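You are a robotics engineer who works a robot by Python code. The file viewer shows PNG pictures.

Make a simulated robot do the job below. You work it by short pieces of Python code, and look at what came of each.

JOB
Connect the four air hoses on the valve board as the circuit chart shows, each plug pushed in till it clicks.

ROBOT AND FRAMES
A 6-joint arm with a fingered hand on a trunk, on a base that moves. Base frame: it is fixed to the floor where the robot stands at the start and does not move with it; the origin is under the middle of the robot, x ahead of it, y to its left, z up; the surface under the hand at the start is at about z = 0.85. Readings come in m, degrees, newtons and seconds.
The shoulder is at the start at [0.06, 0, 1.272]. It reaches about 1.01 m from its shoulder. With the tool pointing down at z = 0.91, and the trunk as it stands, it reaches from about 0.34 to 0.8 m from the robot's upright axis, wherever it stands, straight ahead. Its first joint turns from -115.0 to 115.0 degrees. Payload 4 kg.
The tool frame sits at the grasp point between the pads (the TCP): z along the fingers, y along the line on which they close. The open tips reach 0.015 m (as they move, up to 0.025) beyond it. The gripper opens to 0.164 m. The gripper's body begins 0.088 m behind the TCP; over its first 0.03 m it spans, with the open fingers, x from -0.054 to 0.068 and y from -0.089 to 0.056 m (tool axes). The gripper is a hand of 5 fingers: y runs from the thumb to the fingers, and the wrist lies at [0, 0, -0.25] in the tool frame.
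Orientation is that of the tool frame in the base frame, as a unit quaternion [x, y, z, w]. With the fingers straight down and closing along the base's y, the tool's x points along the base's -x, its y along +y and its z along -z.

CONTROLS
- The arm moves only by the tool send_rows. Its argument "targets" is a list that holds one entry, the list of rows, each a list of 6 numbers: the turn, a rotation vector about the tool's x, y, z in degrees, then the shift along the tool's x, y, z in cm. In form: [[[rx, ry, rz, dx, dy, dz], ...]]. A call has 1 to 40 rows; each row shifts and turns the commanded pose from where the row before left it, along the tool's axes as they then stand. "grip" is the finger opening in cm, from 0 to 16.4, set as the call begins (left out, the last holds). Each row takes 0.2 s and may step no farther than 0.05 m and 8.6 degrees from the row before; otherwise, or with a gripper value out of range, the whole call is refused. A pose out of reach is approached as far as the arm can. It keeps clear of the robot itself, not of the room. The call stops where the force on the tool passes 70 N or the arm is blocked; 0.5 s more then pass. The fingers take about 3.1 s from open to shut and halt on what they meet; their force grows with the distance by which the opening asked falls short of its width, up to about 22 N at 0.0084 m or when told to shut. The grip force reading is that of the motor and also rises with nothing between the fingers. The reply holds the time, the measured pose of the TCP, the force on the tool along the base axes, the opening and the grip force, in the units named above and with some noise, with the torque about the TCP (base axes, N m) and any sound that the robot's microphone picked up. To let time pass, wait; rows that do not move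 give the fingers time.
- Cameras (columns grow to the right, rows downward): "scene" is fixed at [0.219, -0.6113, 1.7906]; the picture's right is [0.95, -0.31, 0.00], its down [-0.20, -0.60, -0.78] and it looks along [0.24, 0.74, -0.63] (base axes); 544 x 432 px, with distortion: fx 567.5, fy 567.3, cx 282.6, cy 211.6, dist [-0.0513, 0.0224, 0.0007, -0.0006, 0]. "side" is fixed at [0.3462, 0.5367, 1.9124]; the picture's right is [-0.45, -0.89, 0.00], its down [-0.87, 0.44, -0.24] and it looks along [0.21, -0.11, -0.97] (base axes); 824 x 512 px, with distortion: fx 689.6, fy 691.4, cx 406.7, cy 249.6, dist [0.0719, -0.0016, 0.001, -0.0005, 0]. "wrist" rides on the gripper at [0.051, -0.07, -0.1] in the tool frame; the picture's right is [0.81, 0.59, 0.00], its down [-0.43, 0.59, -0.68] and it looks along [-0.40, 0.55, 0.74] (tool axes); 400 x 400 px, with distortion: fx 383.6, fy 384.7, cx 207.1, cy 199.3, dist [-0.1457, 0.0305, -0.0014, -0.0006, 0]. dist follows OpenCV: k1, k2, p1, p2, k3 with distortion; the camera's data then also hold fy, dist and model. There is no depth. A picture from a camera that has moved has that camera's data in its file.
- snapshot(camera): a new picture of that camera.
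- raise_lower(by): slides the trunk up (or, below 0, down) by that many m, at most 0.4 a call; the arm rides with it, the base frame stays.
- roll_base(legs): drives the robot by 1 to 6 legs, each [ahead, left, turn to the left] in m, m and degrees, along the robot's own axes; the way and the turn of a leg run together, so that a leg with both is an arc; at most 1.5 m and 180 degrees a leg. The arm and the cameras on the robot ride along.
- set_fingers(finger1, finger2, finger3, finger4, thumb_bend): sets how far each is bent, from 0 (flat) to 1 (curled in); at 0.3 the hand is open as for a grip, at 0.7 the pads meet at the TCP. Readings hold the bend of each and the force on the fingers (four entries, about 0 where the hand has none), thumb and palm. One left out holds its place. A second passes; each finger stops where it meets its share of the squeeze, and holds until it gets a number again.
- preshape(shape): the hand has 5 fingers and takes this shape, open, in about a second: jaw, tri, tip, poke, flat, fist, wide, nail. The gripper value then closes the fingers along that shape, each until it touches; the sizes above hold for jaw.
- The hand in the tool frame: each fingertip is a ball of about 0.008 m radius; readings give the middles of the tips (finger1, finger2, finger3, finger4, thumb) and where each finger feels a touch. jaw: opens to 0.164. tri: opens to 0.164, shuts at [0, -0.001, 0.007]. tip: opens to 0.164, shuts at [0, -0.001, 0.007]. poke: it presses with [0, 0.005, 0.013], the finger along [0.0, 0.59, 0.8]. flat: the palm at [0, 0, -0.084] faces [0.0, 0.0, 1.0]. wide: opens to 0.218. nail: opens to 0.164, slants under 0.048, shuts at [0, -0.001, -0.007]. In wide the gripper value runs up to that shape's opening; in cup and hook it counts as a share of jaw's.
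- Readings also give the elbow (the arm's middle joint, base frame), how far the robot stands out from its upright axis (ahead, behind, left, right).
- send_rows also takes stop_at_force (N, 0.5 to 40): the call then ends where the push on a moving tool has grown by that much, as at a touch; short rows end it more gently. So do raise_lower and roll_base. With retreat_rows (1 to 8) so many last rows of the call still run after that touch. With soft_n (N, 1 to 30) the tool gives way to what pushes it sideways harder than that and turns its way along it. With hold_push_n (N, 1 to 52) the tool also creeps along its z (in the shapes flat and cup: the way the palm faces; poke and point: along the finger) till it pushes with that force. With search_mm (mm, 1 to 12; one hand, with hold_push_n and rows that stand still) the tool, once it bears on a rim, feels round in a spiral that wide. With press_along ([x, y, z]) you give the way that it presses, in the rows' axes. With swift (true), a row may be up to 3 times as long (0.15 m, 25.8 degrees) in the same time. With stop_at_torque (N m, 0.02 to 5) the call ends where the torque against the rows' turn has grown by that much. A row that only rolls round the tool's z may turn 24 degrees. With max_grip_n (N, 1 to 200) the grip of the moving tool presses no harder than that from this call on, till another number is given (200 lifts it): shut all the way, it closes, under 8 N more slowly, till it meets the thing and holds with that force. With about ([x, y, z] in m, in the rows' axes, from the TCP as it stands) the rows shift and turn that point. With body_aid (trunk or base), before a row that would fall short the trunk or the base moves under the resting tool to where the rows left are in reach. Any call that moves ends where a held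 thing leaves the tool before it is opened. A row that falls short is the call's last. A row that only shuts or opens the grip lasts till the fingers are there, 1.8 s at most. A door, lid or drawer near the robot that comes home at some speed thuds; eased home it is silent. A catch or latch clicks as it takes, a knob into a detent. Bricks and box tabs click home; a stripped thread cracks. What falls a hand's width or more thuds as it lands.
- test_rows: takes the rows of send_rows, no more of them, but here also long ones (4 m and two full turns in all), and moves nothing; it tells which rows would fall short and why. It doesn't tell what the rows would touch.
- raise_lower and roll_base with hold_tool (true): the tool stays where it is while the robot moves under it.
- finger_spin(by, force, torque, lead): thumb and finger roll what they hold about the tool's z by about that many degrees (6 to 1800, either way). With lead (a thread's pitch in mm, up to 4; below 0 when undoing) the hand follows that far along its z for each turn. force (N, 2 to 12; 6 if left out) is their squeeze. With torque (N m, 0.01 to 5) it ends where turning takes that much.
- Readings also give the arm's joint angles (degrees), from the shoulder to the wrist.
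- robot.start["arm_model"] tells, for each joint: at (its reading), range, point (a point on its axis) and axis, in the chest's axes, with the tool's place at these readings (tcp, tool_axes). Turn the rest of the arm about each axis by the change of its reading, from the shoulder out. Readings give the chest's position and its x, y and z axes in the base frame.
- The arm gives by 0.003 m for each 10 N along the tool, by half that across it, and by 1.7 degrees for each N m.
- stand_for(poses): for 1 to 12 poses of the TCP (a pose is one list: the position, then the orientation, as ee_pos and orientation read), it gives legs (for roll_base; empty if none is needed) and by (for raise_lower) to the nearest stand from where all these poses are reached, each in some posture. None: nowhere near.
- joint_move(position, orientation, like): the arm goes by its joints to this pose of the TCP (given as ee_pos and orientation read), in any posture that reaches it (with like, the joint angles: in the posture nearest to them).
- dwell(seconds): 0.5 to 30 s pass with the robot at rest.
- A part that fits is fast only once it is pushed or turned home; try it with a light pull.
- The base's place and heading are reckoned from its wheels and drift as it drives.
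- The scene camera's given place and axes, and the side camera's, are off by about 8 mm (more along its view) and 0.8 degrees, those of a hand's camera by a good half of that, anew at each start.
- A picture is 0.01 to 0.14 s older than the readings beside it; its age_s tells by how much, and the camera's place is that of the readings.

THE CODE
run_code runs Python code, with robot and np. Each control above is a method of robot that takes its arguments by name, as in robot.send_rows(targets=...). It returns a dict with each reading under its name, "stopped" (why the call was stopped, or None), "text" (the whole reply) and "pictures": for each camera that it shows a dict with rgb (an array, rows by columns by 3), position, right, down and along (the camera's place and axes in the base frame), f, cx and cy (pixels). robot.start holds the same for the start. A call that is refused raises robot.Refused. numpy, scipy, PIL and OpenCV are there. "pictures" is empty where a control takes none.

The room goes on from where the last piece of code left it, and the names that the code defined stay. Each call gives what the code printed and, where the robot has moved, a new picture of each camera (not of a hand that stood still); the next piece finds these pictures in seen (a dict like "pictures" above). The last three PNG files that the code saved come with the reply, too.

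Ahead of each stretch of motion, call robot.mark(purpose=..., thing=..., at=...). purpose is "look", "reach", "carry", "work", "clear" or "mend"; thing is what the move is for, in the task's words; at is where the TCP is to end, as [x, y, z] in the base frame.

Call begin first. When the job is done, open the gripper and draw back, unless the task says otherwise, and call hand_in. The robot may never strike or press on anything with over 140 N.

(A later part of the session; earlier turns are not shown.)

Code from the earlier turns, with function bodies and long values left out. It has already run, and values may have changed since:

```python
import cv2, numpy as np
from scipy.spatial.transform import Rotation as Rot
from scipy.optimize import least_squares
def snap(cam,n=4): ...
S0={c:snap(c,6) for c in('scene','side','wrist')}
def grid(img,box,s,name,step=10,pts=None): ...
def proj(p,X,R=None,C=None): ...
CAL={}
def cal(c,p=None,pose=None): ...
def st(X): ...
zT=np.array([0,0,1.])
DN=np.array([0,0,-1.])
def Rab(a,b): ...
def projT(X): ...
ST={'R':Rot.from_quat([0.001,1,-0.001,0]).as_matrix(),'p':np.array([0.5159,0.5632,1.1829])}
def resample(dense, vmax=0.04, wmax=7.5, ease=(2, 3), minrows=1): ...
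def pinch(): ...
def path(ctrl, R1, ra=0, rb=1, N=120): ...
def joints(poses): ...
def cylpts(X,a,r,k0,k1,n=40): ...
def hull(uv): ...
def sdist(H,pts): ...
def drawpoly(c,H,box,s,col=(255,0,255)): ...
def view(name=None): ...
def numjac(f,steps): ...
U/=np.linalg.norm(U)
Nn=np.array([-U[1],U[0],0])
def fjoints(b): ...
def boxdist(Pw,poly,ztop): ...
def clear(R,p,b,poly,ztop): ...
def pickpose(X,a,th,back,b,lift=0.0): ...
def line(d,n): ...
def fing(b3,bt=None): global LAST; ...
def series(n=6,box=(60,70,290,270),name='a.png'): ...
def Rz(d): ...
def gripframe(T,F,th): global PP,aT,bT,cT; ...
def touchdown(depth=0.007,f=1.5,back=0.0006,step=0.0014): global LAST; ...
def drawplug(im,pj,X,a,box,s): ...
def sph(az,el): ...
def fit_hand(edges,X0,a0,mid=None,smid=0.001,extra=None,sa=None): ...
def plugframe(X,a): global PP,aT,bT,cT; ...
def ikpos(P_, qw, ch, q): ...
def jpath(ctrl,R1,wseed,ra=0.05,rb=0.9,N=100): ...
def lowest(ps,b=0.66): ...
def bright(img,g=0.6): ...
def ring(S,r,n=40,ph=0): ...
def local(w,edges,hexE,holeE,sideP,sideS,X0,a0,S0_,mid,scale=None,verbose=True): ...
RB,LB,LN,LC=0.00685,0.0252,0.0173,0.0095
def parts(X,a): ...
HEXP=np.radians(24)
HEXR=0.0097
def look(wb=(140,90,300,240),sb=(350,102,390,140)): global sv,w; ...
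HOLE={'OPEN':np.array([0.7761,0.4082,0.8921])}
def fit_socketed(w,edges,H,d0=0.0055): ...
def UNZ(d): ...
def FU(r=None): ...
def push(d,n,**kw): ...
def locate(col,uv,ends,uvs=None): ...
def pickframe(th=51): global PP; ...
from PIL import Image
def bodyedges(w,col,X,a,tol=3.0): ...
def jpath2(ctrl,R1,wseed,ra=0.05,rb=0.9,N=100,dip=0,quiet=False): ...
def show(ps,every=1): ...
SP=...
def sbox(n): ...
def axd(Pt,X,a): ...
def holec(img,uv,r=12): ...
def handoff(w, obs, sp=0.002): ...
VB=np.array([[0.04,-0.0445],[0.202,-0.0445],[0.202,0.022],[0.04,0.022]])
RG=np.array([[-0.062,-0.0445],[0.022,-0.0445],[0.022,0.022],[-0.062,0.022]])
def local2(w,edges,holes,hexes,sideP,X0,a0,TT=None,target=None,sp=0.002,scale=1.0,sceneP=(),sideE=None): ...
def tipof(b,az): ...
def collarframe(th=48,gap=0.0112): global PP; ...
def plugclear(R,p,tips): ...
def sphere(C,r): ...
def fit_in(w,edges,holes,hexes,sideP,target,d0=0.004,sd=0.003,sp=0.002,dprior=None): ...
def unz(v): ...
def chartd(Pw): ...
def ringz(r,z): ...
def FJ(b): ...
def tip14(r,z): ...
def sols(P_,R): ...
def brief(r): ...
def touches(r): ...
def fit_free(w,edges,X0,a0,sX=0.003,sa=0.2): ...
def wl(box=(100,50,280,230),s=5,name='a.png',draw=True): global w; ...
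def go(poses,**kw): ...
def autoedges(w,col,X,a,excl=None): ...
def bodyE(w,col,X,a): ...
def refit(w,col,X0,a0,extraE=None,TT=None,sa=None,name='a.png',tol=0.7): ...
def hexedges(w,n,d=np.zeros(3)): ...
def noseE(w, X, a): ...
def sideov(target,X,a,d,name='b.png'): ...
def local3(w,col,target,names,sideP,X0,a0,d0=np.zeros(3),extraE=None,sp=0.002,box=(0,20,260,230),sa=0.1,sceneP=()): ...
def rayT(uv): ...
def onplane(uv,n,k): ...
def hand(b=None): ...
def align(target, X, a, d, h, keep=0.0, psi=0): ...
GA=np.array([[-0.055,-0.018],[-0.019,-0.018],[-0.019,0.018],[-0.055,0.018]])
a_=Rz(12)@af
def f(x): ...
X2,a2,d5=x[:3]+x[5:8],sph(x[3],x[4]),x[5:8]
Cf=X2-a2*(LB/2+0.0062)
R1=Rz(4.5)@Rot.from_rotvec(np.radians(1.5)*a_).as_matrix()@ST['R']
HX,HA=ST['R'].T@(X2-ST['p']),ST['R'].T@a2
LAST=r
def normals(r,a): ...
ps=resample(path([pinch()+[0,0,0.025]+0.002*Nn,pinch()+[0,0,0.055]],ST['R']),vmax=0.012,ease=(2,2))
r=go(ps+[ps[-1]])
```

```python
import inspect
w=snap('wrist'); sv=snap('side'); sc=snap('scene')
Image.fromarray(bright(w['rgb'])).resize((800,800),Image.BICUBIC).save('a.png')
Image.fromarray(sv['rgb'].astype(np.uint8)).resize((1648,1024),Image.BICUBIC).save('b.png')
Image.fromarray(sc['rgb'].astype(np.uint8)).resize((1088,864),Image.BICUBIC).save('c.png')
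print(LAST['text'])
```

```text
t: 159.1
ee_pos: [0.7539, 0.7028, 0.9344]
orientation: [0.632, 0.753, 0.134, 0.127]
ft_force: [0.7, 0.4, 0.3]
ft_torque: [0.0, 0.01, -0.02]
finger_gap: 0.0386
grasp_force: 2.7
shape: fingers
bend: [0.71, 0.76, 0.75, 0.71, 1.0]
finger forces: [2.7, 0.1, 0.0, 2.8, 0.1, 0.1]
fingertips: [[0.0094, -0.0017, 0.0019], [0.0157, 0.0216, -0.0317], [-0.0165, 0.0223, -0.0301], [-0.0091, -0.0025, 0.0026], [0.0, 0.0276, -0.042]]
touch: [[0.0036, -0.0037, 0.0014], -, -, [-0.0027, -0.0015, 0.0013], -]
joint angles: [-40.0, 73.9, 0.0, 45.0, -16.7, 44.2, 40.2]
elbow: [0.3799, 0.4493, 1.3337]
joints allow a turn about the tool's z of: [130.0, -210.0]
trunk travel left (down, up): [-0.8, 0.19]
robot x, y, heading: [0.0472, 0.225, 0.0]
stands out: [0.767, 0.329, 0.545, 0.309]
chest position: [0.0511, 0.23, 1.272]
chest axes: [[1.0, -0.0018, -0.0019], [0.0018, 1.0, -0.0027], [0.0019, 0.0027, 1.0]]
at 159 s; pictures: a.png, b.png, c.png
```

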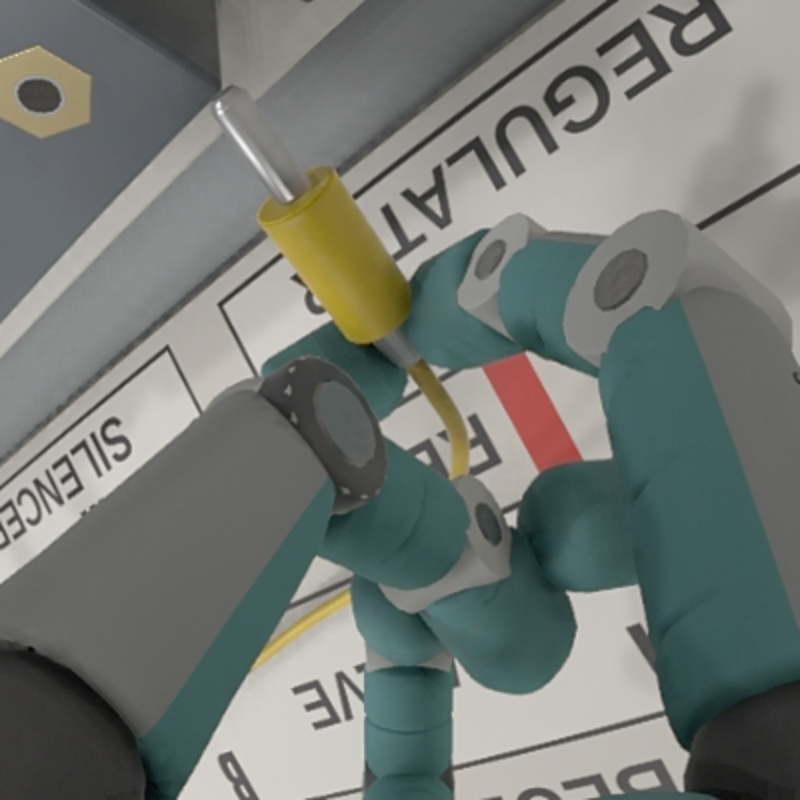

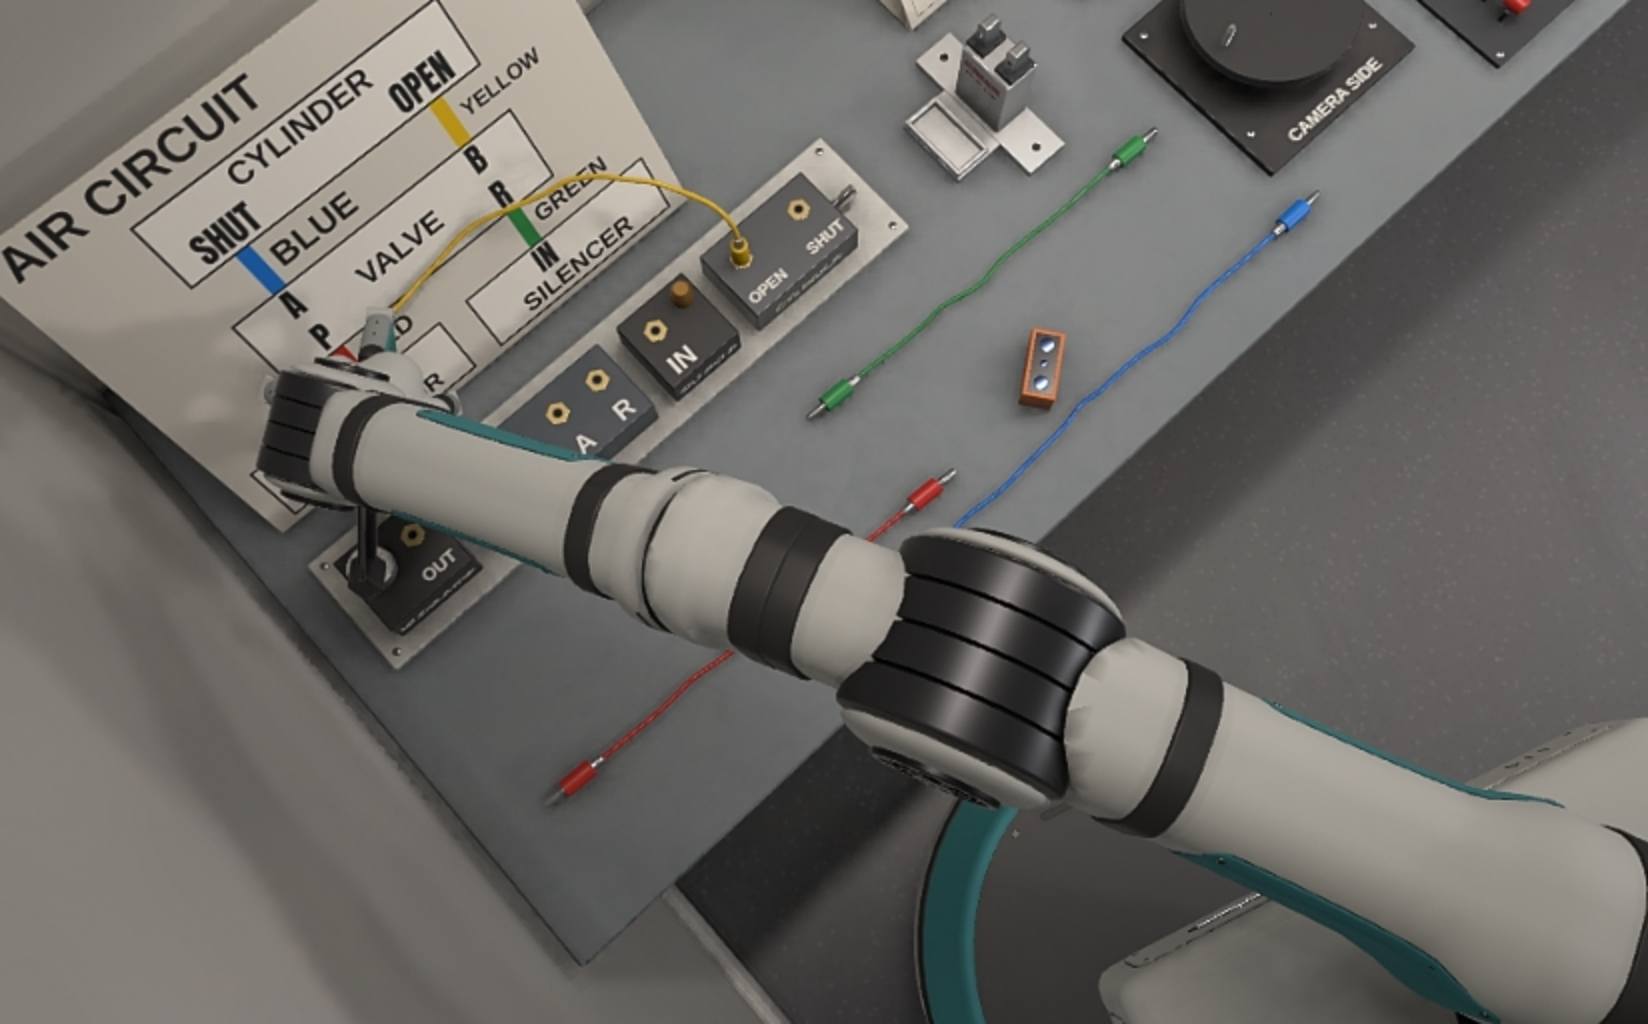

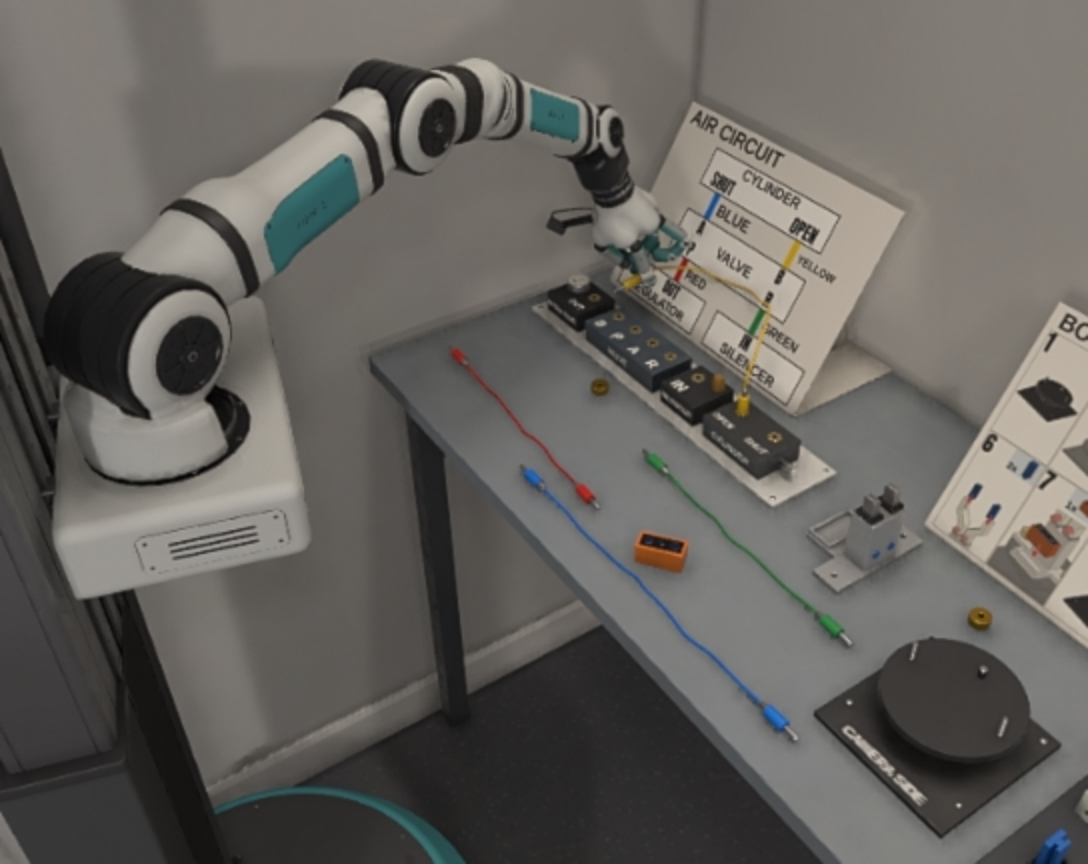

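```python
a0=sph(np.radians(-90),np.radians(-4)); X0=np.array([0.0003,-0.0025,0.0015])+a0*(LB/2+0.006)
print(projT(np.array([X0+a0*(LB/2+LN),X0+a0*LB/2,X0-a0*LB/2,X0-a0*(LB/2+LC)])))
out=refit(w,'y',X0,a0) if False else None
```

```text
[[ 97.4593  67.0856]
 [139.6627 109.5893]
 [190.896  161.3739]
 [207.4266 178.1258]]
at 159 s; pictures: none, as the robot has not moved
```

```python
w=view()
TT=touches(LAST);mid=np.mean(TT,0);print(mid)
def f(x):
    a=sph(x[3],x[4]);X=x[:3]
    uv=projT(np.array([X+a*(LB/2+LN),X+a*LB/2,X-a*LB/2,X-a*(LB/2+LC)]))
    m=mid-X
    return np.r_[((uv-np.array([(113,48),(148,97),(190,157),(207,181)]))/2).ravel(),(m-a*(m@a))/0.001]
s=least_squares(f,np.r_[X0,-1.57,0],x_scale=[1e-3]*3+[.02]*2);print(s.x[:3],np.degrees(s.x[3:]),s.fun.round(1))
X0=s.x[:3];a0=sph(*s.x[3:])
E=bodyE(w,'yellow',X0,a0);E=E[np.abs(sdist(hull(E),E))<0.7]
En=noseE(w,X0,a0)
HX,HA=fit_hand({'body':E[::2],'nose':En},X0,a0,mid=mid,smid=0.0007)
wl((80,20,260,230))
print((HX-mid)@HA-LB/2)
```

```text
[ 0.0004 -0.0026  0.0014]
[ 0.0012 -0.0209  0.0045] [-86.969    9.6339] [ 0.1  0.1 -0.4 -0.5  0.7  0.8 -0.3 -0.5  0.2  0.   0. ]
hand fit [ 0.0015 -0.0217  0.0029] az/el [-80.6  -4.6] sd [0.1 0.1 0.3] [0.3 0.8] res 0.72
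0.006208102105110944
at 159 s; pictures: a.png
```

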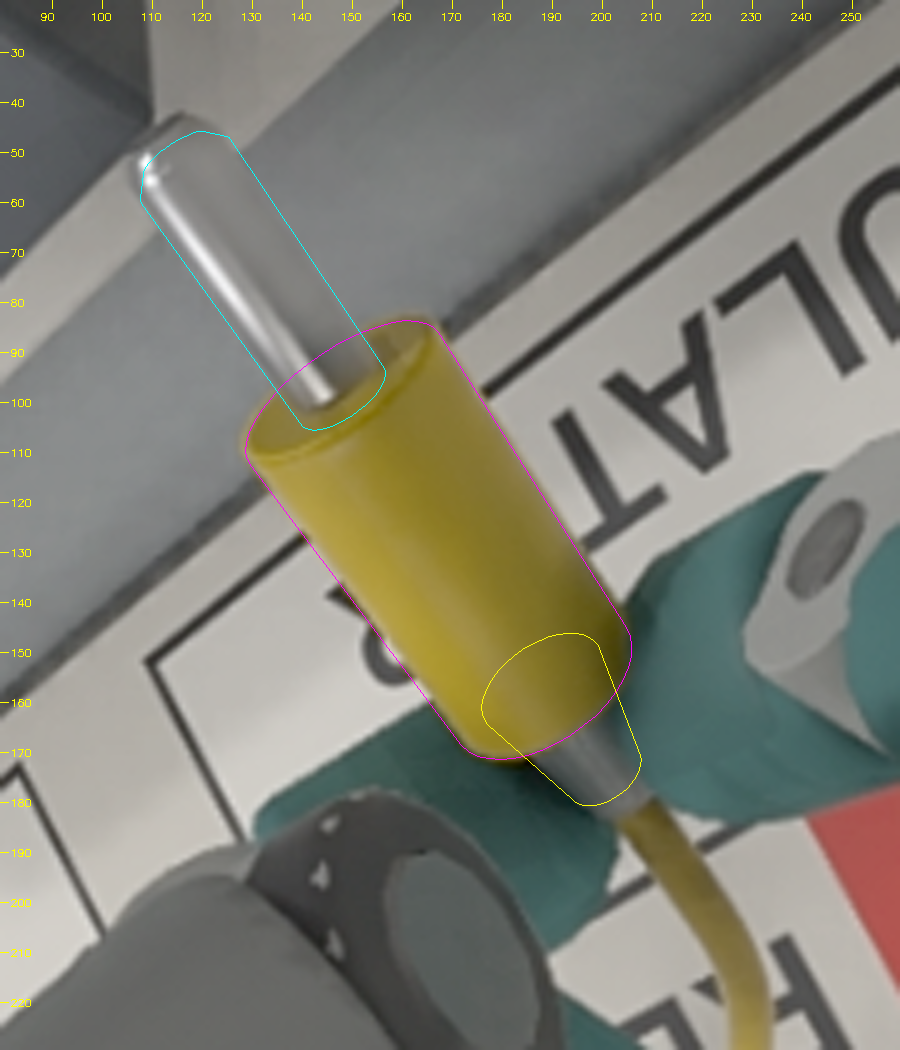

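```python
wl((90,30,230,200),7,draw=False)
```

```text
at 159 s; pictures: a.png
```

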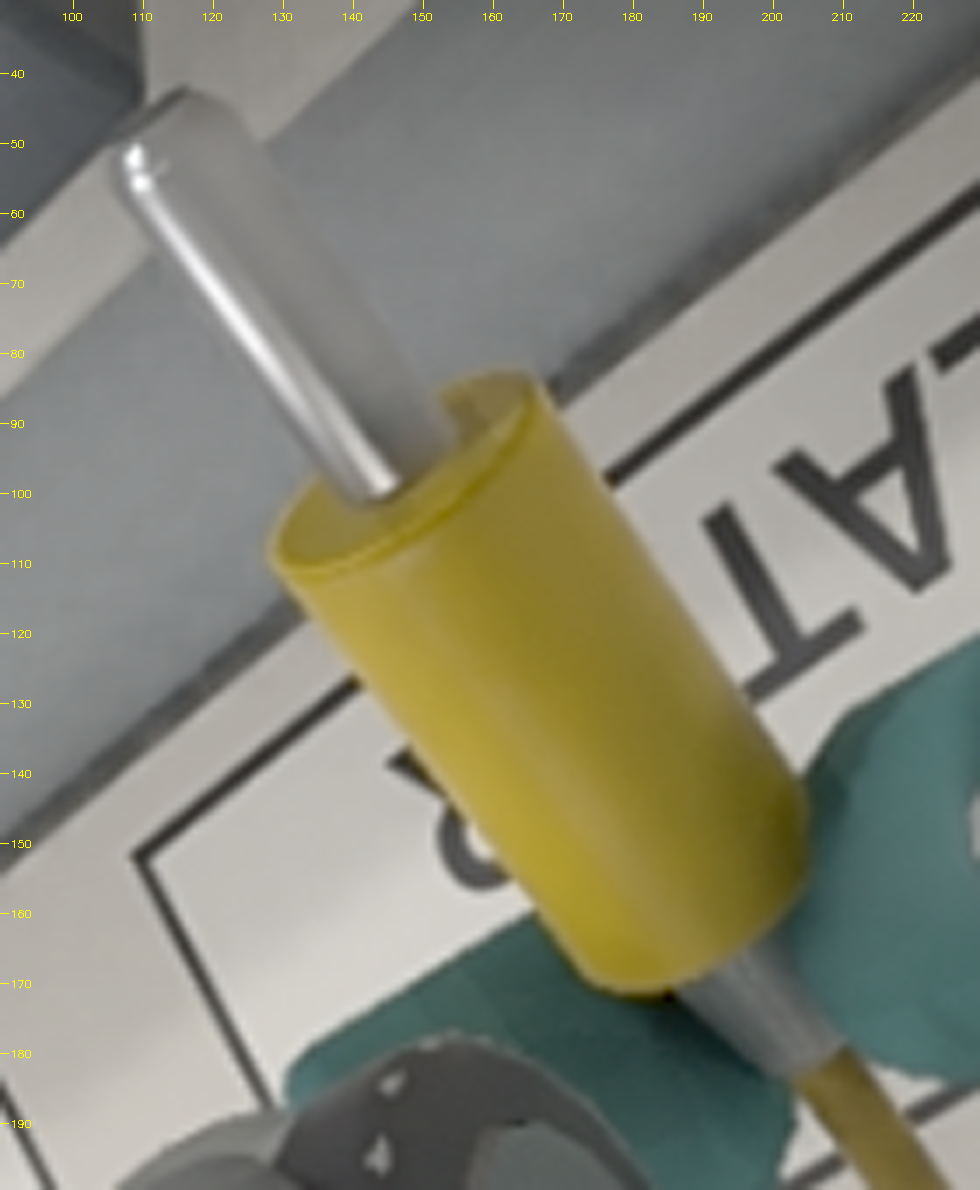

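```python
ex={'nose':np.array([(105.5,54),(111,64.5),(120,78),(135,98),(107,48),(112,44),(117,42),(123,45.5),(127,51),(140,70),(152,86)],float),
    'collar':np.array([(187,171),(195,177.5),(202,183),(201,163),(205,171),(209,178),(206,181.5)],float)}
ring_=np.array([(131,111),(137,111.5),(143,108.5),(150,104),(157,98.5),(163,92),(166,87),(129,105),(133,99.5),(154,85),(160,82.5)],float)
def f(x):
    X=x[:3];a=sph(x[3],x[4]);P_=parts(X,a);m=mid-X
    r=[(sdist(hull(projT(P_['body'])),E[::2])-x[5])/0.6,(sdist(hull(projT(P_['nose'])),ex['nose'])-x[6])/0.6,(sdist(hull(projT(P_['collar'])),ex['collar'])-x[6])/0.8,
       sdist(hull(projT(cylpts(X,a,RB,LB/2,LB/2))),ring_)/0.6,(m-a*(m@a))/0.001,x[5:7]/0.5]
    return np.concatenate(r)
s=least_squares(f,np.r_[X0,-1.5,0,0,0],x_scale=[1e-3]*3+[.02]*2+[1,1],loss='soft_l1',jac=numjac(f,[1e-4]*3+[3e-3]*2+[.1,.1]));print(s.x[:3],np.degrees(s.x[3:5]),s.x[5:],np.abs(s.fun).mean())
HX,HA=s.x[:3],sph(*s.x[3:5]);wl((90,30,230,200),7);print((HX-mid)@HA-LB/2, axd(mid,HX,HA));normals(LAST,HA)
aw=ST['R']@HA;print(aw@U,aw@Nn,aw[2]); print(st(pinch()),pinch())
```

```text
[ 0.0019 -0.0222  0.0021] [-82.8742   0.4555] [ 0.3215 -0.0231] 0.7288763715730238
0.0069853181701824835 0.001196018345377866
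  f1 force 2.7 touch-tip (a,b,c) mm [ 1.3 -0.5  6. ]
  f4 force 2.8 touch-tip (a,b,c) mm [-0.2 -1.3 -6.5]
-0.2226234142822233 -0.9042216382065974 -0.3644475880182271
[[0.0419 0.059 ]] [0.7517 0.7014 0.9289]
at 159 s; pictures: a.png
```

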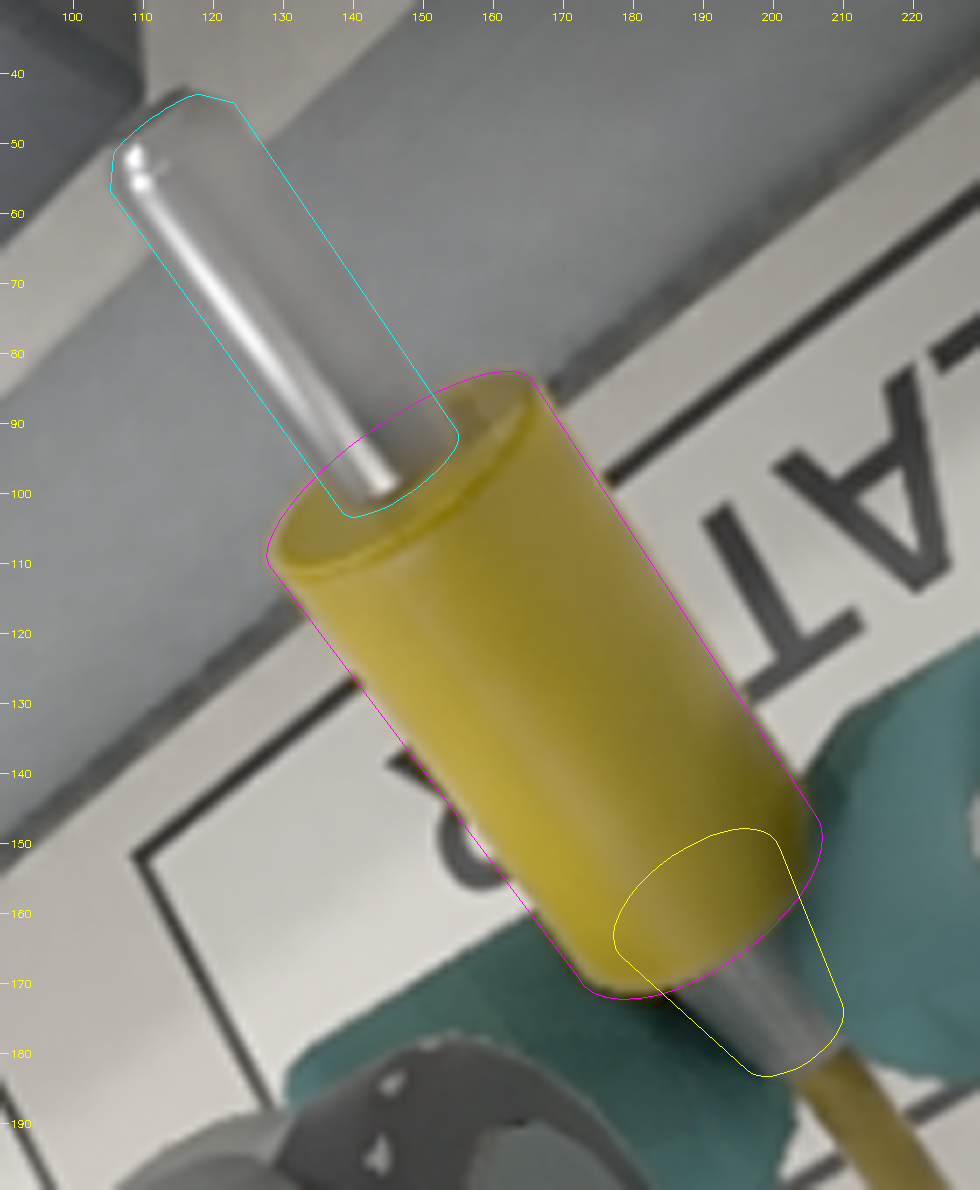

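```python
KEEP=22
az,el=np.arctan2(HA[1],HA[0]),np.arcsin(HA[2]);az=np.radians(-85)
a1=sph(az,el);tipT=HX+HA*(LB/2+LN);plugframe(tipT,sph(az,el+np.radians(KEEP)));R1=Rab(DN,Nn)
dB=(0.5*U+1.4*Nn+np.array([0,0,2.6]))*1e-3
tg=HOLE['B']+dB+[0,0,0.008]
print('tip now',st(pinch()),pinch()[2])
dense=jpath2([pinch()+[0,0,0.03],tg+[0,0,0.035],tg],R1,[41,-48,-19],ra=0.05,rb=0.9)
ps=resample(dense,vmax=0.02,wmax=7.0);show(ps)
for R,p in ps[::2]+[ps[-1]]:
    H=np.concatenate(list(hand(0.7).values()));Q=p+H@R.T
    print('VB',clear(R,p,0.7,VB,0.892),'GA',min(clear(R,p,0.7,GA,0.915).values()),'chart',np.min(chartd(Q)).round(3),'cam z',(p+R@CAL['Cm'])[2].round(3))
# final pushed pose
pf=HOLE['B']+[0,0,0.027]-R1@mid
print('final',clear(R1,pf,0.7,VB,0.892),clear(R1,pf,0.7,RG,0.892),clear(R1,pf,0.7,GA,0.915),(pf+R1@CAL['Cm']),lowest([(R1,pf)]))
```

```text
tip now [[0.0317 0.0142]] 0.9124753031644216
q0 [-40.  75.  44. -17.  45.  40.] q1 [-44.  63.  91.  37. -46. -21.] turn 62.0 direct 48.0
0 [0.032 0.014] 0.918 a [-0.15 -0.71 -0.69] z [ 0.05  0.36 -0.93] 0.074 [-40.  74.  46. -16.  44.  39.]
1 [0.034 0.013] 0.924 a [-0.16 -0.7  -0.7 ] z [-0.02  0.38 -0.92] 0.08 [-38.  70.  53. -12.  37.  35.]
2 [0.037 0.012] 0.929 a [-0.19 -0.66 -0.73] z [-0.12  0.44 -0.89] 0.086 [-37.  65.  63.  -5.  26.  27.]
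3 [0.041 0.01 ] 0.932 a [-0.22 -0.59 -0.78] z [-0.19  0.52 -0.83] 0.091 [-36.  61.  72.   2.  14.  19.]
4 [0.045 0.008] 0.932 a [-0.24 -0.5  -0.83] z [-0.22  0.61 -0.76] 0.096 [-36.  58.  80.   8.   2.  12.]
5 [0.049 0.007] 0.931 a [-0.23 -0.39 -0.89] z [-0.21  0.7  -0.68] 0.1 [-36.  57.  86.  16. -10.   3.]
6 [0.053 0.005] 0.929 a [-0.2  -0.28 -0.94] z [-0.17  0.78 -0.6 ] 0.103 [-38.  56.  90.  22. -20.  -4.]
7 [0.056 0.004] 0.926 a [-0.15 -0.18 -0.97] z [-0.12  0.84 -0.53] 0.093 [-40.  57.  92.  27. -29. -10.]
8 [0.059 0.002] 0.921 a [-0.08 -0.08 -0.99] z [-0.06  0.89 -0.45] 0.077 [-42.  59.  93.  32. -38. -16.]
9 [0.061 0.002] 0.915 a [-0.03 -0.02 -1.  ] z [-0.02  0.92 -0.4 ] 0.062 [-44.  61.  93.  36. -44. -20.]
10 [0.062 0.001] 0.908 a [-0.  0. -1.] z [-0.    0.93 -0.38] 0.051 [-44.  63.  92.  37. -46. -21.]
11 [0.062 0.001] 0.903 a [-0. -0. -1.] z [-0.    0.92 -0.38] 0.047 [-44.  63.  91.  37. -46. -21.]
VB {'f1': 47.5, 'f2': 91.3, 'f3': 89.1, 'f4': 45.1, 'th': 64.8} GA 43.6 chart 0.053 cam z 1.009
VB {'f1': 56.8, 'f2': 101.8, 'f3': 97.3, 'f4': 53.4, 'th': 75.1} GA 54.9 chart 0.065 cam z 1.021
VB {'f1': 64.0, 'f2': 108.3, 'f3': 101.7, 'f4': 58.1, 'th': 77.2} GA 65.0 chart 0.076 cam z 1.011
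VB {'f1': 66.0, 'f2': 109.5, 'f3': 104.5, 'f4': 61.4, 'th': 72.9} GA 68.1 chart 0.088 cam z 0.986
VB {'f1': 61.2, 'f2': 102.5, 'f3': 102.2, 'f4': 61.1, 'th': 62.4} GA 59.2 chart 0.097 cam z 0.954
VB {'f1': 47.7, 'f2': 88.1, 'f3': 90.7, 'f4': 51.1, 'th': 47.7} GA 44.4 chart 0.097 cam z 0.929
VB {'f1': 42.7, 'f2': 83.2, 'f3': 85.8, 'f4': 46.1, 'th': 42.8} GA 41.1 chart 0.094 cam z 0.924
final {'f1': 13.2, 'f2': 53.4, 'f3': 56.0, 'f4': 16.3, 'th': 13.1} {'f1': 15.0, 'f2': 57.3, 'f3': 75.9, 'f4': 49.6, 'th': 39.2} {'f1': 33.9, 'f2': 62.4, 'f3': 95.7, 'f4': 85.2, 'th': 75.7} [0.5713 0.6729 0.8946] [0.017]
at 159 s; pictures: none, as the robot has not moved
```

```python
robot.mark(purpose='carry',thing='yellow hose plug to valve port B',at=ps[-1][1].round(4).tolist())
r=go(ps);normals(r,HA)
w=view();sv=snap('side');wl((0,0,260,230),4)
```

```text
{'t': 162.0, 'ee_pos': [0.7199, 0.6702, 0.9532], 'ft_force': [-0.3, 0.1, 0.6], 'ft_torque': [-0.02, 0.0, 0.01], 'grasp_force': 2.3, 'finger forces': [2.5, 0.0, 0.1, 2.6, 0.0, 0.0], 'joint angles': [-44.1, 62.8, 0.0, 92.0, 36.0, -46.3, -20.6]}
  bend [0.71, 0.76, 0.75, 0.71, 1.0] tips [0.0095, -0.002, 0.0021] [-0.0091, -0.0025, 0.0026] [('touch', [[0.004, -0.0041, 0.0003], None, None, [-0.0029, -0.004, 0.0012], None])]
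read-cmd mm [1.  0.8 1.5] deg [ 0.07 -0.27  0.16]
  f1 force 2.5 touch-tip (a,b,c) mm [ 1.4 -1.8  5.7]
  f4 force 2.6 touch-tip (a,b,c) mm [ 2.2 -1.4 -6. ]
at 162 s; pictures: scene, wrist, side, a.png
```

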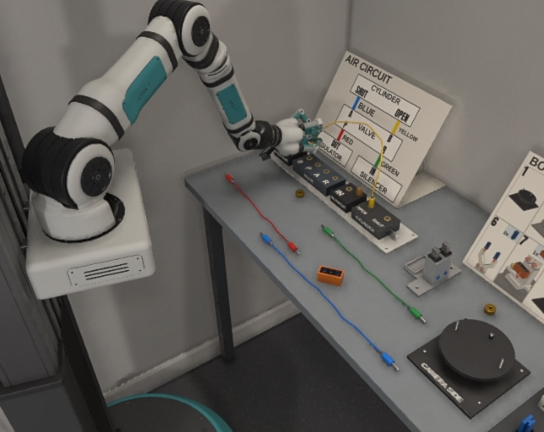

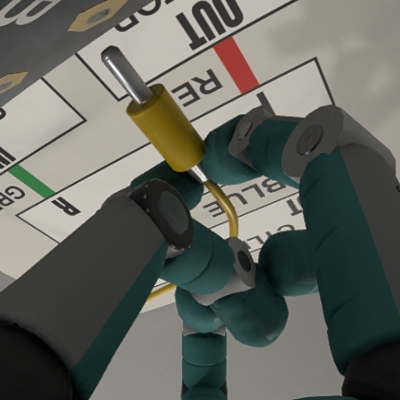

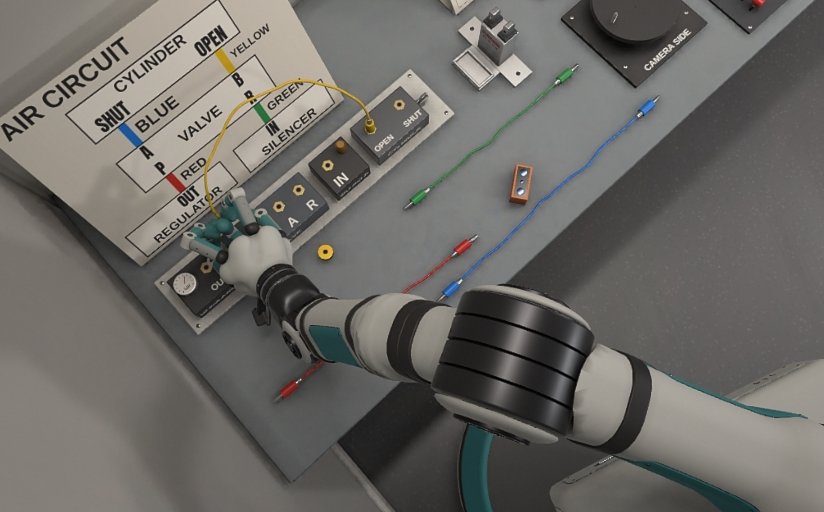

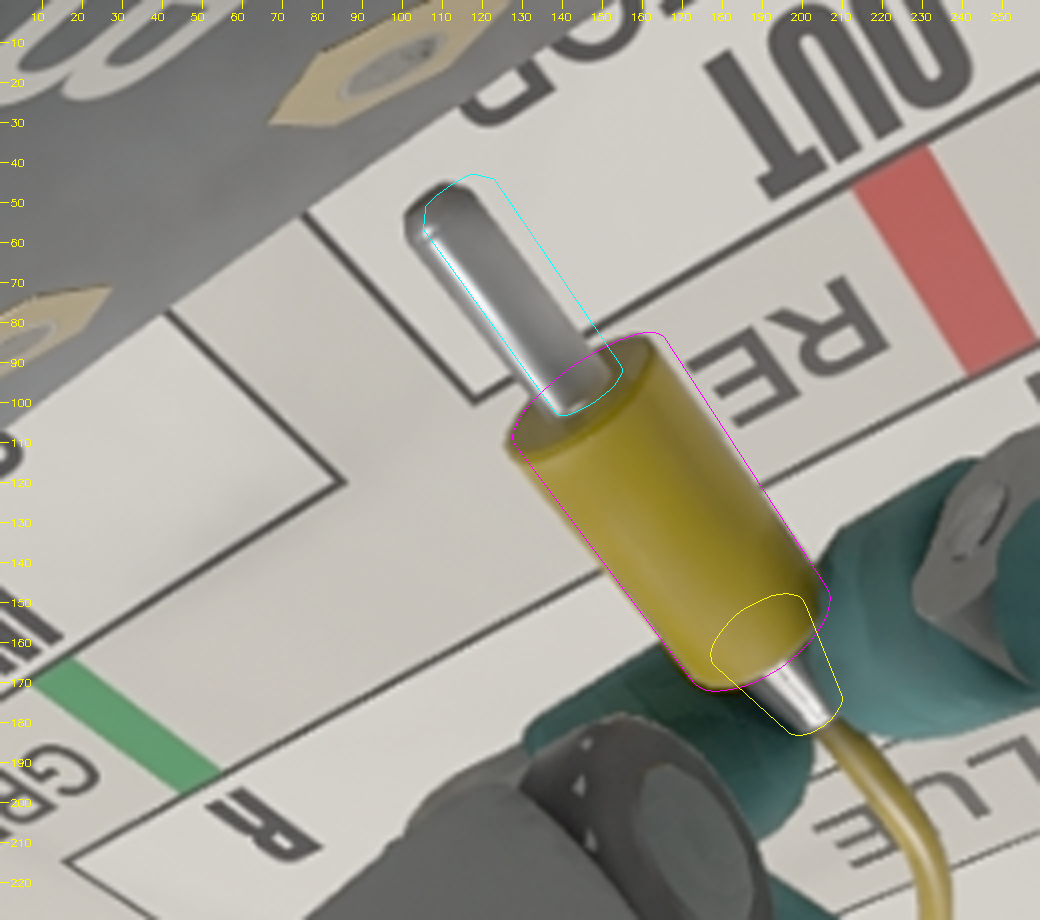

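```python
def local4(w,col,target,names,X0,a0,d0=np.zeros(3),extraE=None,sp=0.002,box=(0,0,260,230),sa=0.15,sideP=(),ringE=None,smid=0.0008,holeE=None):
    Rt,pt=w['est'][0],w['cmd'][1];c=cal('wrist',w,(Rt,pt));sdc=cal('side')
    E=bodyE(w,col,X0,a0);E=E[np.abs(sdist(hull(E),E))<0.7]
    ed={'body':E[::3]};En=noseE(w,X0,a0)
    if len(En): ed['nose']=En
    ed.update(extraE or {});HE={n:hexedges(w,n,d0) for n in names};TT=touches(LAST);mid=np.mean(TT,0) if len(TT)==2 else None
    tips=np.array(LAST['fingertips'])[[0,3]].mean(0)
    off=np.array(SP[target])-proj(sdc,HOLE[target])[0];bi={'body':11,'nose':12,'collar':12}
    def f(x):
        X=x[:3];a=sph(x[3],x[4]);d=x[5:8];P_=parts(X,a);Rw=Rot.from_rotvec(x[8:11]).as_matrix()
        r=[(sdist(hull(projT(P_[n])),E)-x[bi[n]])/0.7 for n,E in ed.items()]
        if ringE is not None: r.append(sdist(hull(projT(cylpts(X,a,RB,LB/2,LB/2))),ringE)/0.7)
        if mid is not None: m=mid-X;r.append((m-a*(m@a))/smid)
        r.append((a-a0)/sa)
        for n,E in HE.items(): r.append((sdist(hull(proj(c,(ring(HOLE[n],HEXR,6,HEXP)-HOLE[target])@Rw.T+HOLE[target]+d)),E)-x[13])/1.0)
        for kk,uv,sg in sideP: r.append((proj(sdc,pt-d+Rt@(X+a*kk))[0]+off-uv)/sg)
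        r.append((d-d0)/sp);r.append(x[8:11]/0.005);r.append(x[11:14]/0.5)
        return np.concatenate(r)
    x0=np.r_[X0,np.arctan2(a0[1],a0[0]),np.arcsin(a0[2]),d0,0,0,0,0,0,0];stp=[1e-4]*3+[3e-3]*2+[1e-4]*3+[1e-3]*3+[0.1]*3
    s=least_squares(f,x0,x_scale=np.array(stp)*10,loss='soft_l1',f_scale=2.0,jac=numjac(f,stp));x=s.x
    X=x[:3];a=sph(x[3],x[4]);d=x[5:8];tip=pt+Rt@(X+a*(LB/2+LN));aw=Rt@a;e=HOLE[target]+d-tip
    def g(x): return HOLE[target]+x[5:8]-(pt+Rt@(x[:3]+sph(x[3],x[4])*(LB/2+LN)))
    Jg=np.array([U,Nn,[0,0,1]])@numjac(g,stp)(x);C=np.linalg.inv(s.jac.T@s.jac)
    print('X',X.round(4),'az/el',np.degrees(x[3:5]).round(1),'shift',unz(d),'rot',np.degrees(x[8:11]).round(2),'bias',x[11:].round(2),'res',np.abs(s.fun).mean().round(2),'tips behind ledge',((X-tips)@a-LB/2).round(4),'axis-tips',((X-tips)-a*((X-tips)@a)).round(4))
    print('  hole - tip',unz(e),'sd',(np.sqrt(np.diag(Jg@C@Jg.T))*1e3).round(1),'nose dir U,N deg',np.degrees(np.arcsin([aw@U,aw@Nn])).round(1))
    im=grid(bright(w['rgb']),box,4,None,10);drawplug(im,projT,X,a,box,4);Rw=Rot.from_rotvec(x[8:11]).as_matrix()
    for n,E in HE.items(): drawpoly(im,hull(proj(c,(ring(HOLE[n],HEXR,6,HEXP)-HOLE[target])@Rw.T+HOLE[target]+d)),box,4)
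    for q in np.concatenate(list(HE.values())+list(ed.values())): cv2.circle(im,tuple(np.round((q-box[:2]+0.5)*4).astype(int).tolist()),1,(255,255,255),-1)
    Image.fromarray(im).save('a.png')
    return X,a,d,e
a0=sph(np.radians(-86),0);X0=HX+[-0.0007,0,0]
col={'collar':np.array([(188.5,171),(194,176.5),(201.5,183.5),(199.5,163),(204,171),(209,178.5)],float)}
X,a,d,e=local4(w,'yellow','B',['B','P'],X0,a0,dB,col)
X,a,d,e=local4(w,'yellow','B',['B','P'],X,a,dB,col)
```

```text
X [ 0.0022 -0.0231  0.0001] az/el [-84.5  -0.4] shift [-0.1  1.9  0.8] rot [ 0.24  0.1  -0.04] bias [1.08 0.41 0.  ] res 0.64 tips behind ledge 0.0083 axis-tips [-0.     0.    -0.002]
  hole - tip [-1.3  3.  -9.9] sd [0.7 1.5 0.4] nose dir U,N deg [ -0.5 -22.8]
X [ 0.0022 -0.0231  0.0001] az/el [-84.6  -0.2] shift [-0.1  1.9  0.8] rot [ 0.24  0.1  -0.04] bias [1.09 0.53 0.  ] res 0.63 tips behind ledge 0.0083 axis-tips [ 0.      0.     -0.0021]
  hole - tip [-1.3  2.9 -9.8] sd [0.7 1.5 0.4] nose dir U,N deg [ -0.4 -22.6]
at 162 s; pictures: a.png
```

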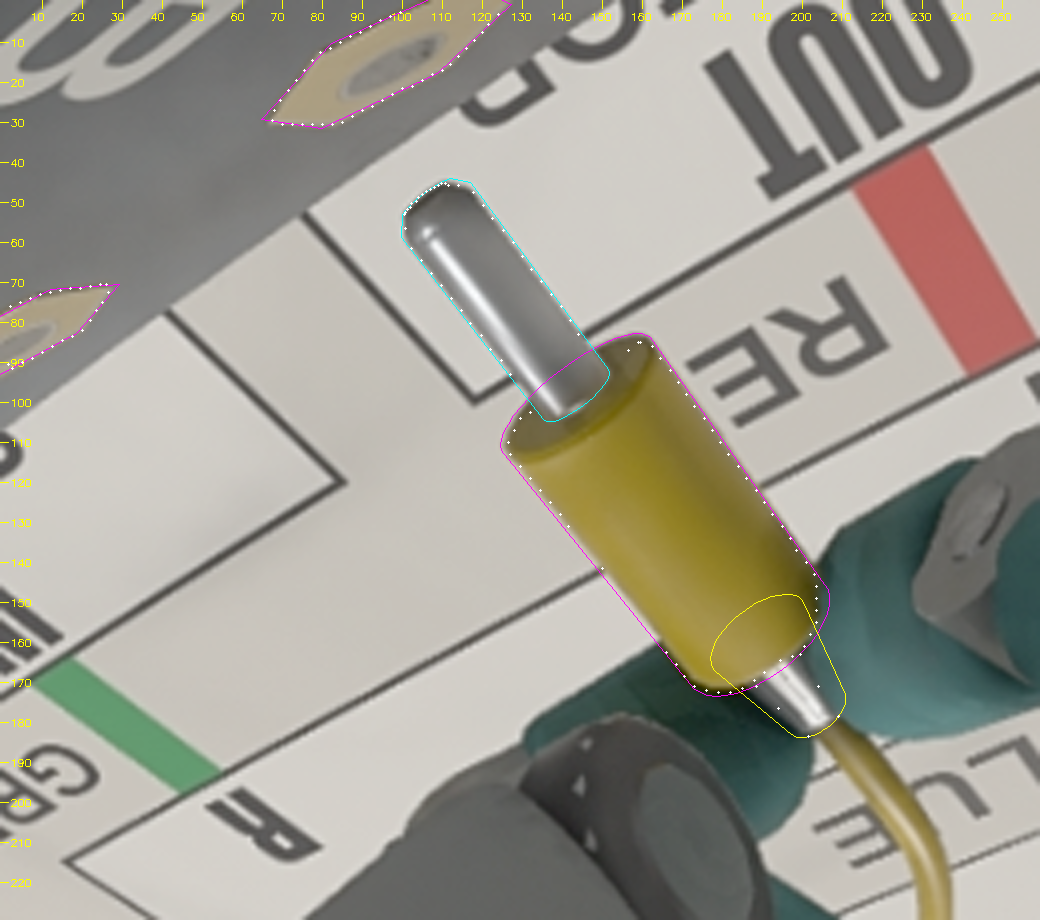

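```python
sc=snap('scene',12);scc=cal('scene')
uvB=proj(scc,HOLE['B'])[0];print(uvB,proj(scc,HOLE['P']),proj(scc,HOLE['A']))
box=(int(uvB[0])-22,int(uvB[1])-26,int(uvB[0])+26,int(uvB[1])+18)
im=grid(bright(sc['rgb'],0.7),box,20,None,2);Image.fromarray(im).save('b.png')
pj=lambda Q:proj(scc,ST['p']-d+Q@w['est'][0].T)
drawplug(im,pj,X,a,box,20)
for n in ['B','P','A']: drawpoly(im,hull(proj(scc,ring(HOLE[n],HEXR,6,HEXP))),box,20)
Image.fromarray(im).save('c.png')
```

```text
[308.8503 157.8498] [[317.1679 164.258 ]] [[325.7554 170.8633]]
at 162 s; pictures: b.png, c.png
```

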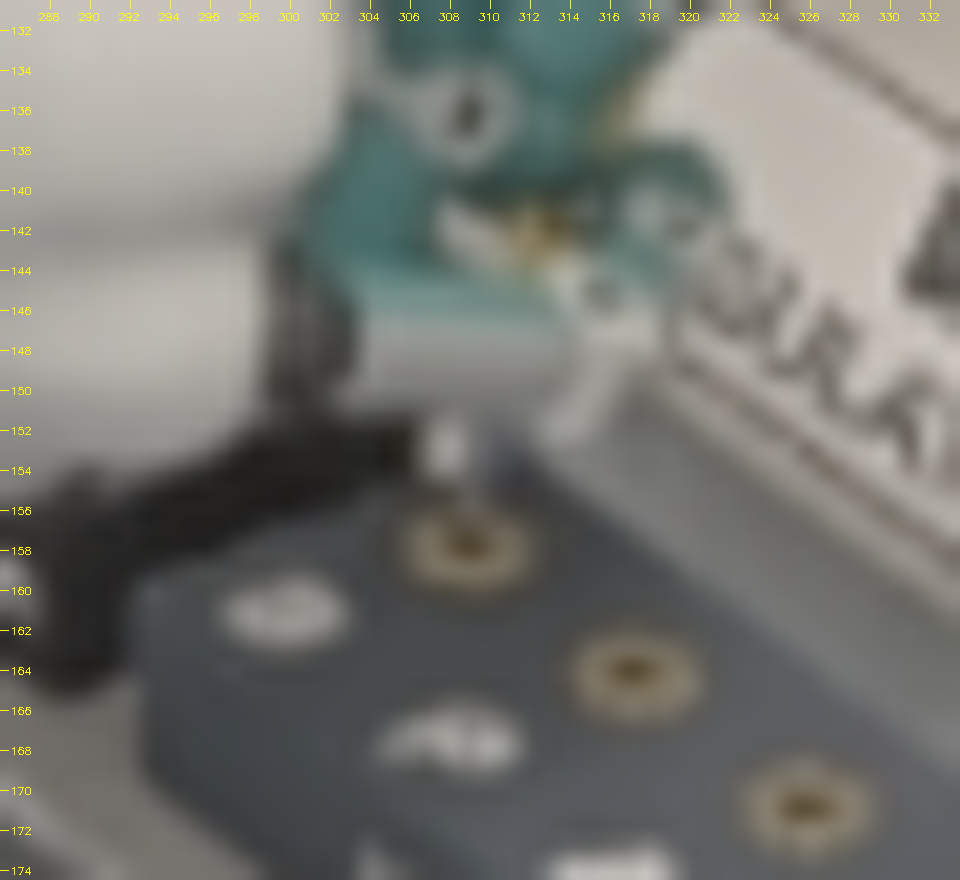

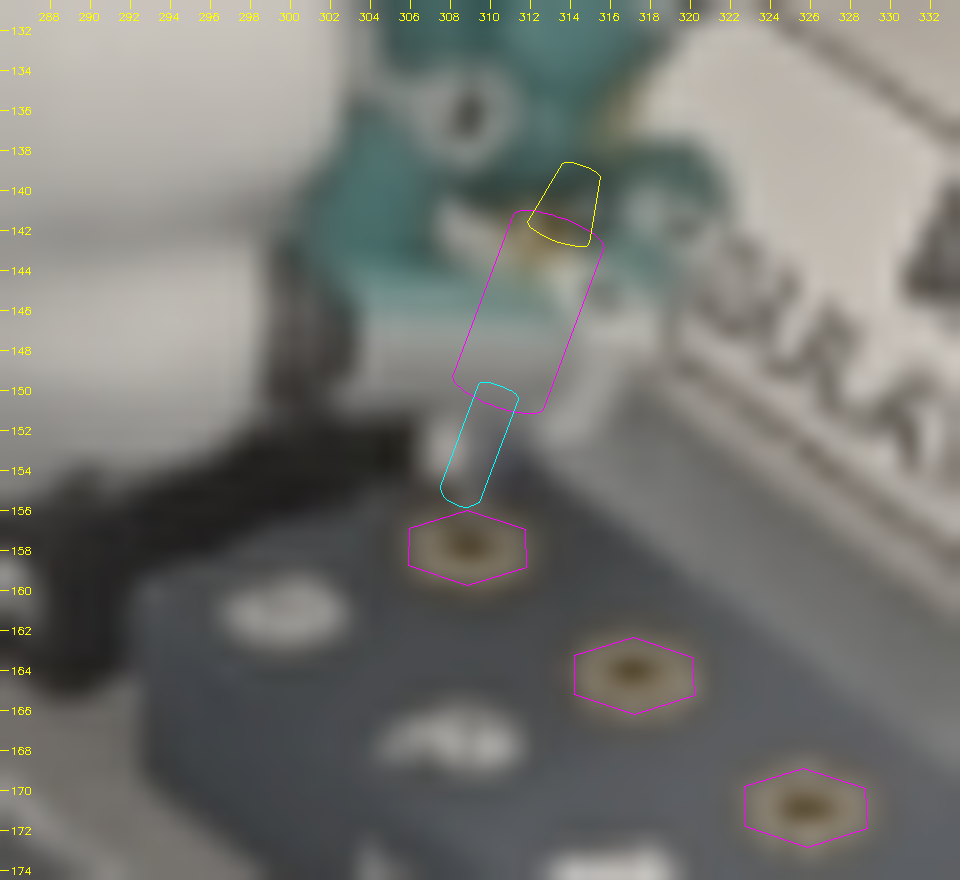

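```python
im0=grid(bright(S0['scene']['rgb'],0.7),box,20,None,2);Image.fromarray(im0).save('b.png')
g=sc['rgb'].astype(float).mean(2);g0=S0['scene']['rgb'].astype(float).mean(2)
print(np.arange(303,314));print(g[150:158,303:314].round().astype(int));print(g0[150:158,303:314].round().astype(int))
```

```text
[303 304 305 306 307 308 309 310 311 312 313]
[[ 77  93  90  88  88  89  90  90  90  89  91]
 [ 58  59  57  56  70  86  84  79  82  90 106]
 [ 25  25  23  32  79 109  85  69  69  83 114]
 [ 16  16  13  29  87 126  87  65  54  64  90]
 [ 16  17  17  29  73  95  71  54  41  40  63]
 [ 19  29  31  32  39  48  60  45  34  34  40]
 [ 31  41  39  39  45  48  60  51  39  35  36]
 [ 42  40  39  54  67  52  47  58  62  47  38]]
[[ 43  40  37  34  58  82  82  81  80  78  75]
 [ 32  27  24  24  57  84  83  82  82  80  79]
 [ 22  21  19  30  79 109  92  83  82  82  82]
 [ 20  19  17  31  88 129 117  82  69  73  81]
 [ 17  19  21  34  76 100  83  62  59  61  72]
 [ 22  35  42  50  59  64  61  59  59  60  62]
 [ 45  58  59  60  67  70  70  73  64  60  60]
 [ 61  60  60  71  82  76  62  79  80  66  59]]
at 162 s; pictures: b.png
```

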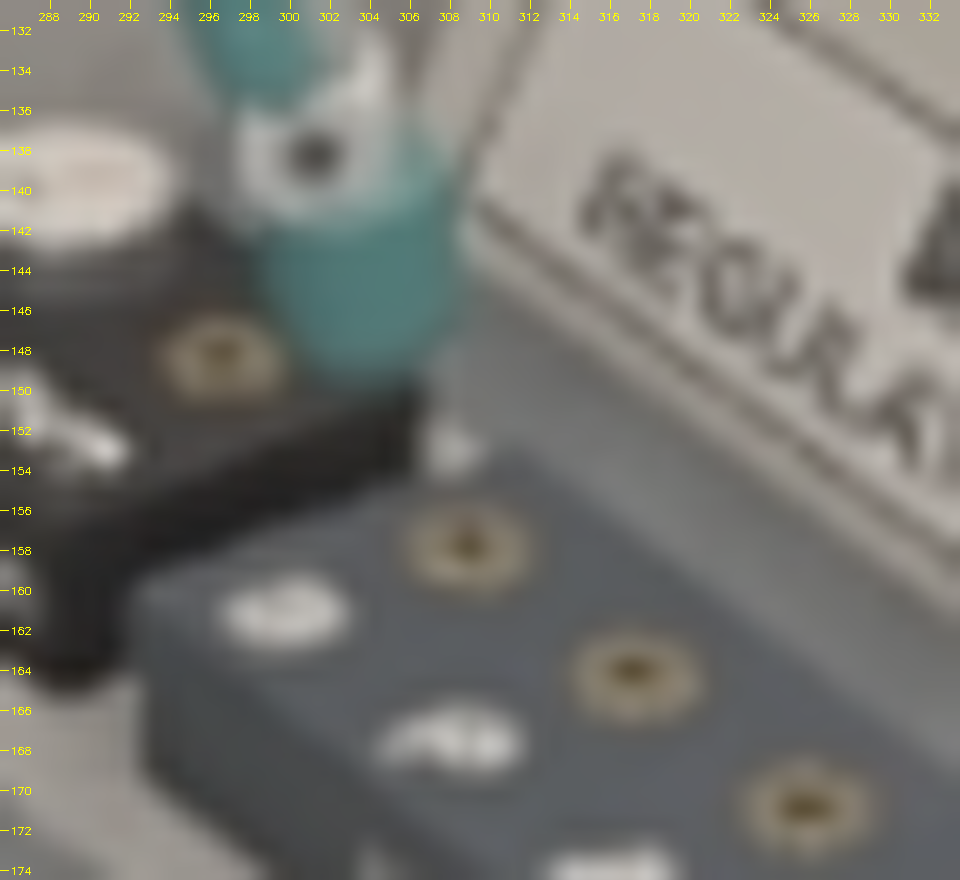

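```python
HX,HA=X,a
dv=(-1.6*U+2.6*Nn)*1e-3
p0=ST['p'].copy();R0=ST['R'].copy()
ps=[(R0,p0+dv*0.6+[0,0,-0.003]),(R0,p0+dv*1.1+[0,0,-0.006]),(R0,p0+dv*1.15+[0,0,-0.0085]),(R0,p0+dv+[0,0,-0.0098]),(R0,p0+dv-0.0004*Nn+[0,0,-0.0108])];ps+=[ps[-1]]*2
robot.mark(purpose='carry',thing='yellow hose plug into the mouth of port B',at=ps[-1][1].round(4).tolist())
r=go(ps,stop_at_force=1.8);print(FU(r));normals(r,HA)
w=view();wl((40,0,240,200),5)
```

```text
{'t': 163.5, 'ee_pos': [0.7221, 0.6722, 0.9422], 'ft_force': [0.0, -0.1, 0.1], 'mean force': [-0.28, 0.13, -0.25], 'ft_torque': [-0.01, -0.01, 0.01], 'grasp_force': 2.7, 'finger forces': [2.4, 0.0, 0.0, 2.4, 0.1, 0.0], 'joint angles': [-44.1, 64.5, 0.0, 90.3, 36.1, -46.3, -20.5]}
  bend [0.71, 0.76, 0.75, 0.71, 1.0] tips [0.0095, -0.002, 0.0021] [-0.0091, -0.0025, 0.0026] [('touch', [[0.0042, -0.0037, 0.001], None, None, [-0.0026, -0.0026, 0.0013], None])]
read-cmd mm [1.5 0.6 1.3] deg [ 0.07 -0.27  0.16]
[-0.2 -0.2 -0.2]
  f1 force 2.4 touch-tip (a,b,c) mm [ 1.2 -1.1  5.4]
  f4 force 2.4 touch-tip (a,b,c) mm [ 0.7 -1.3 -6.5]
at 164 s; pictures: scene, wrist, side, a.png
```

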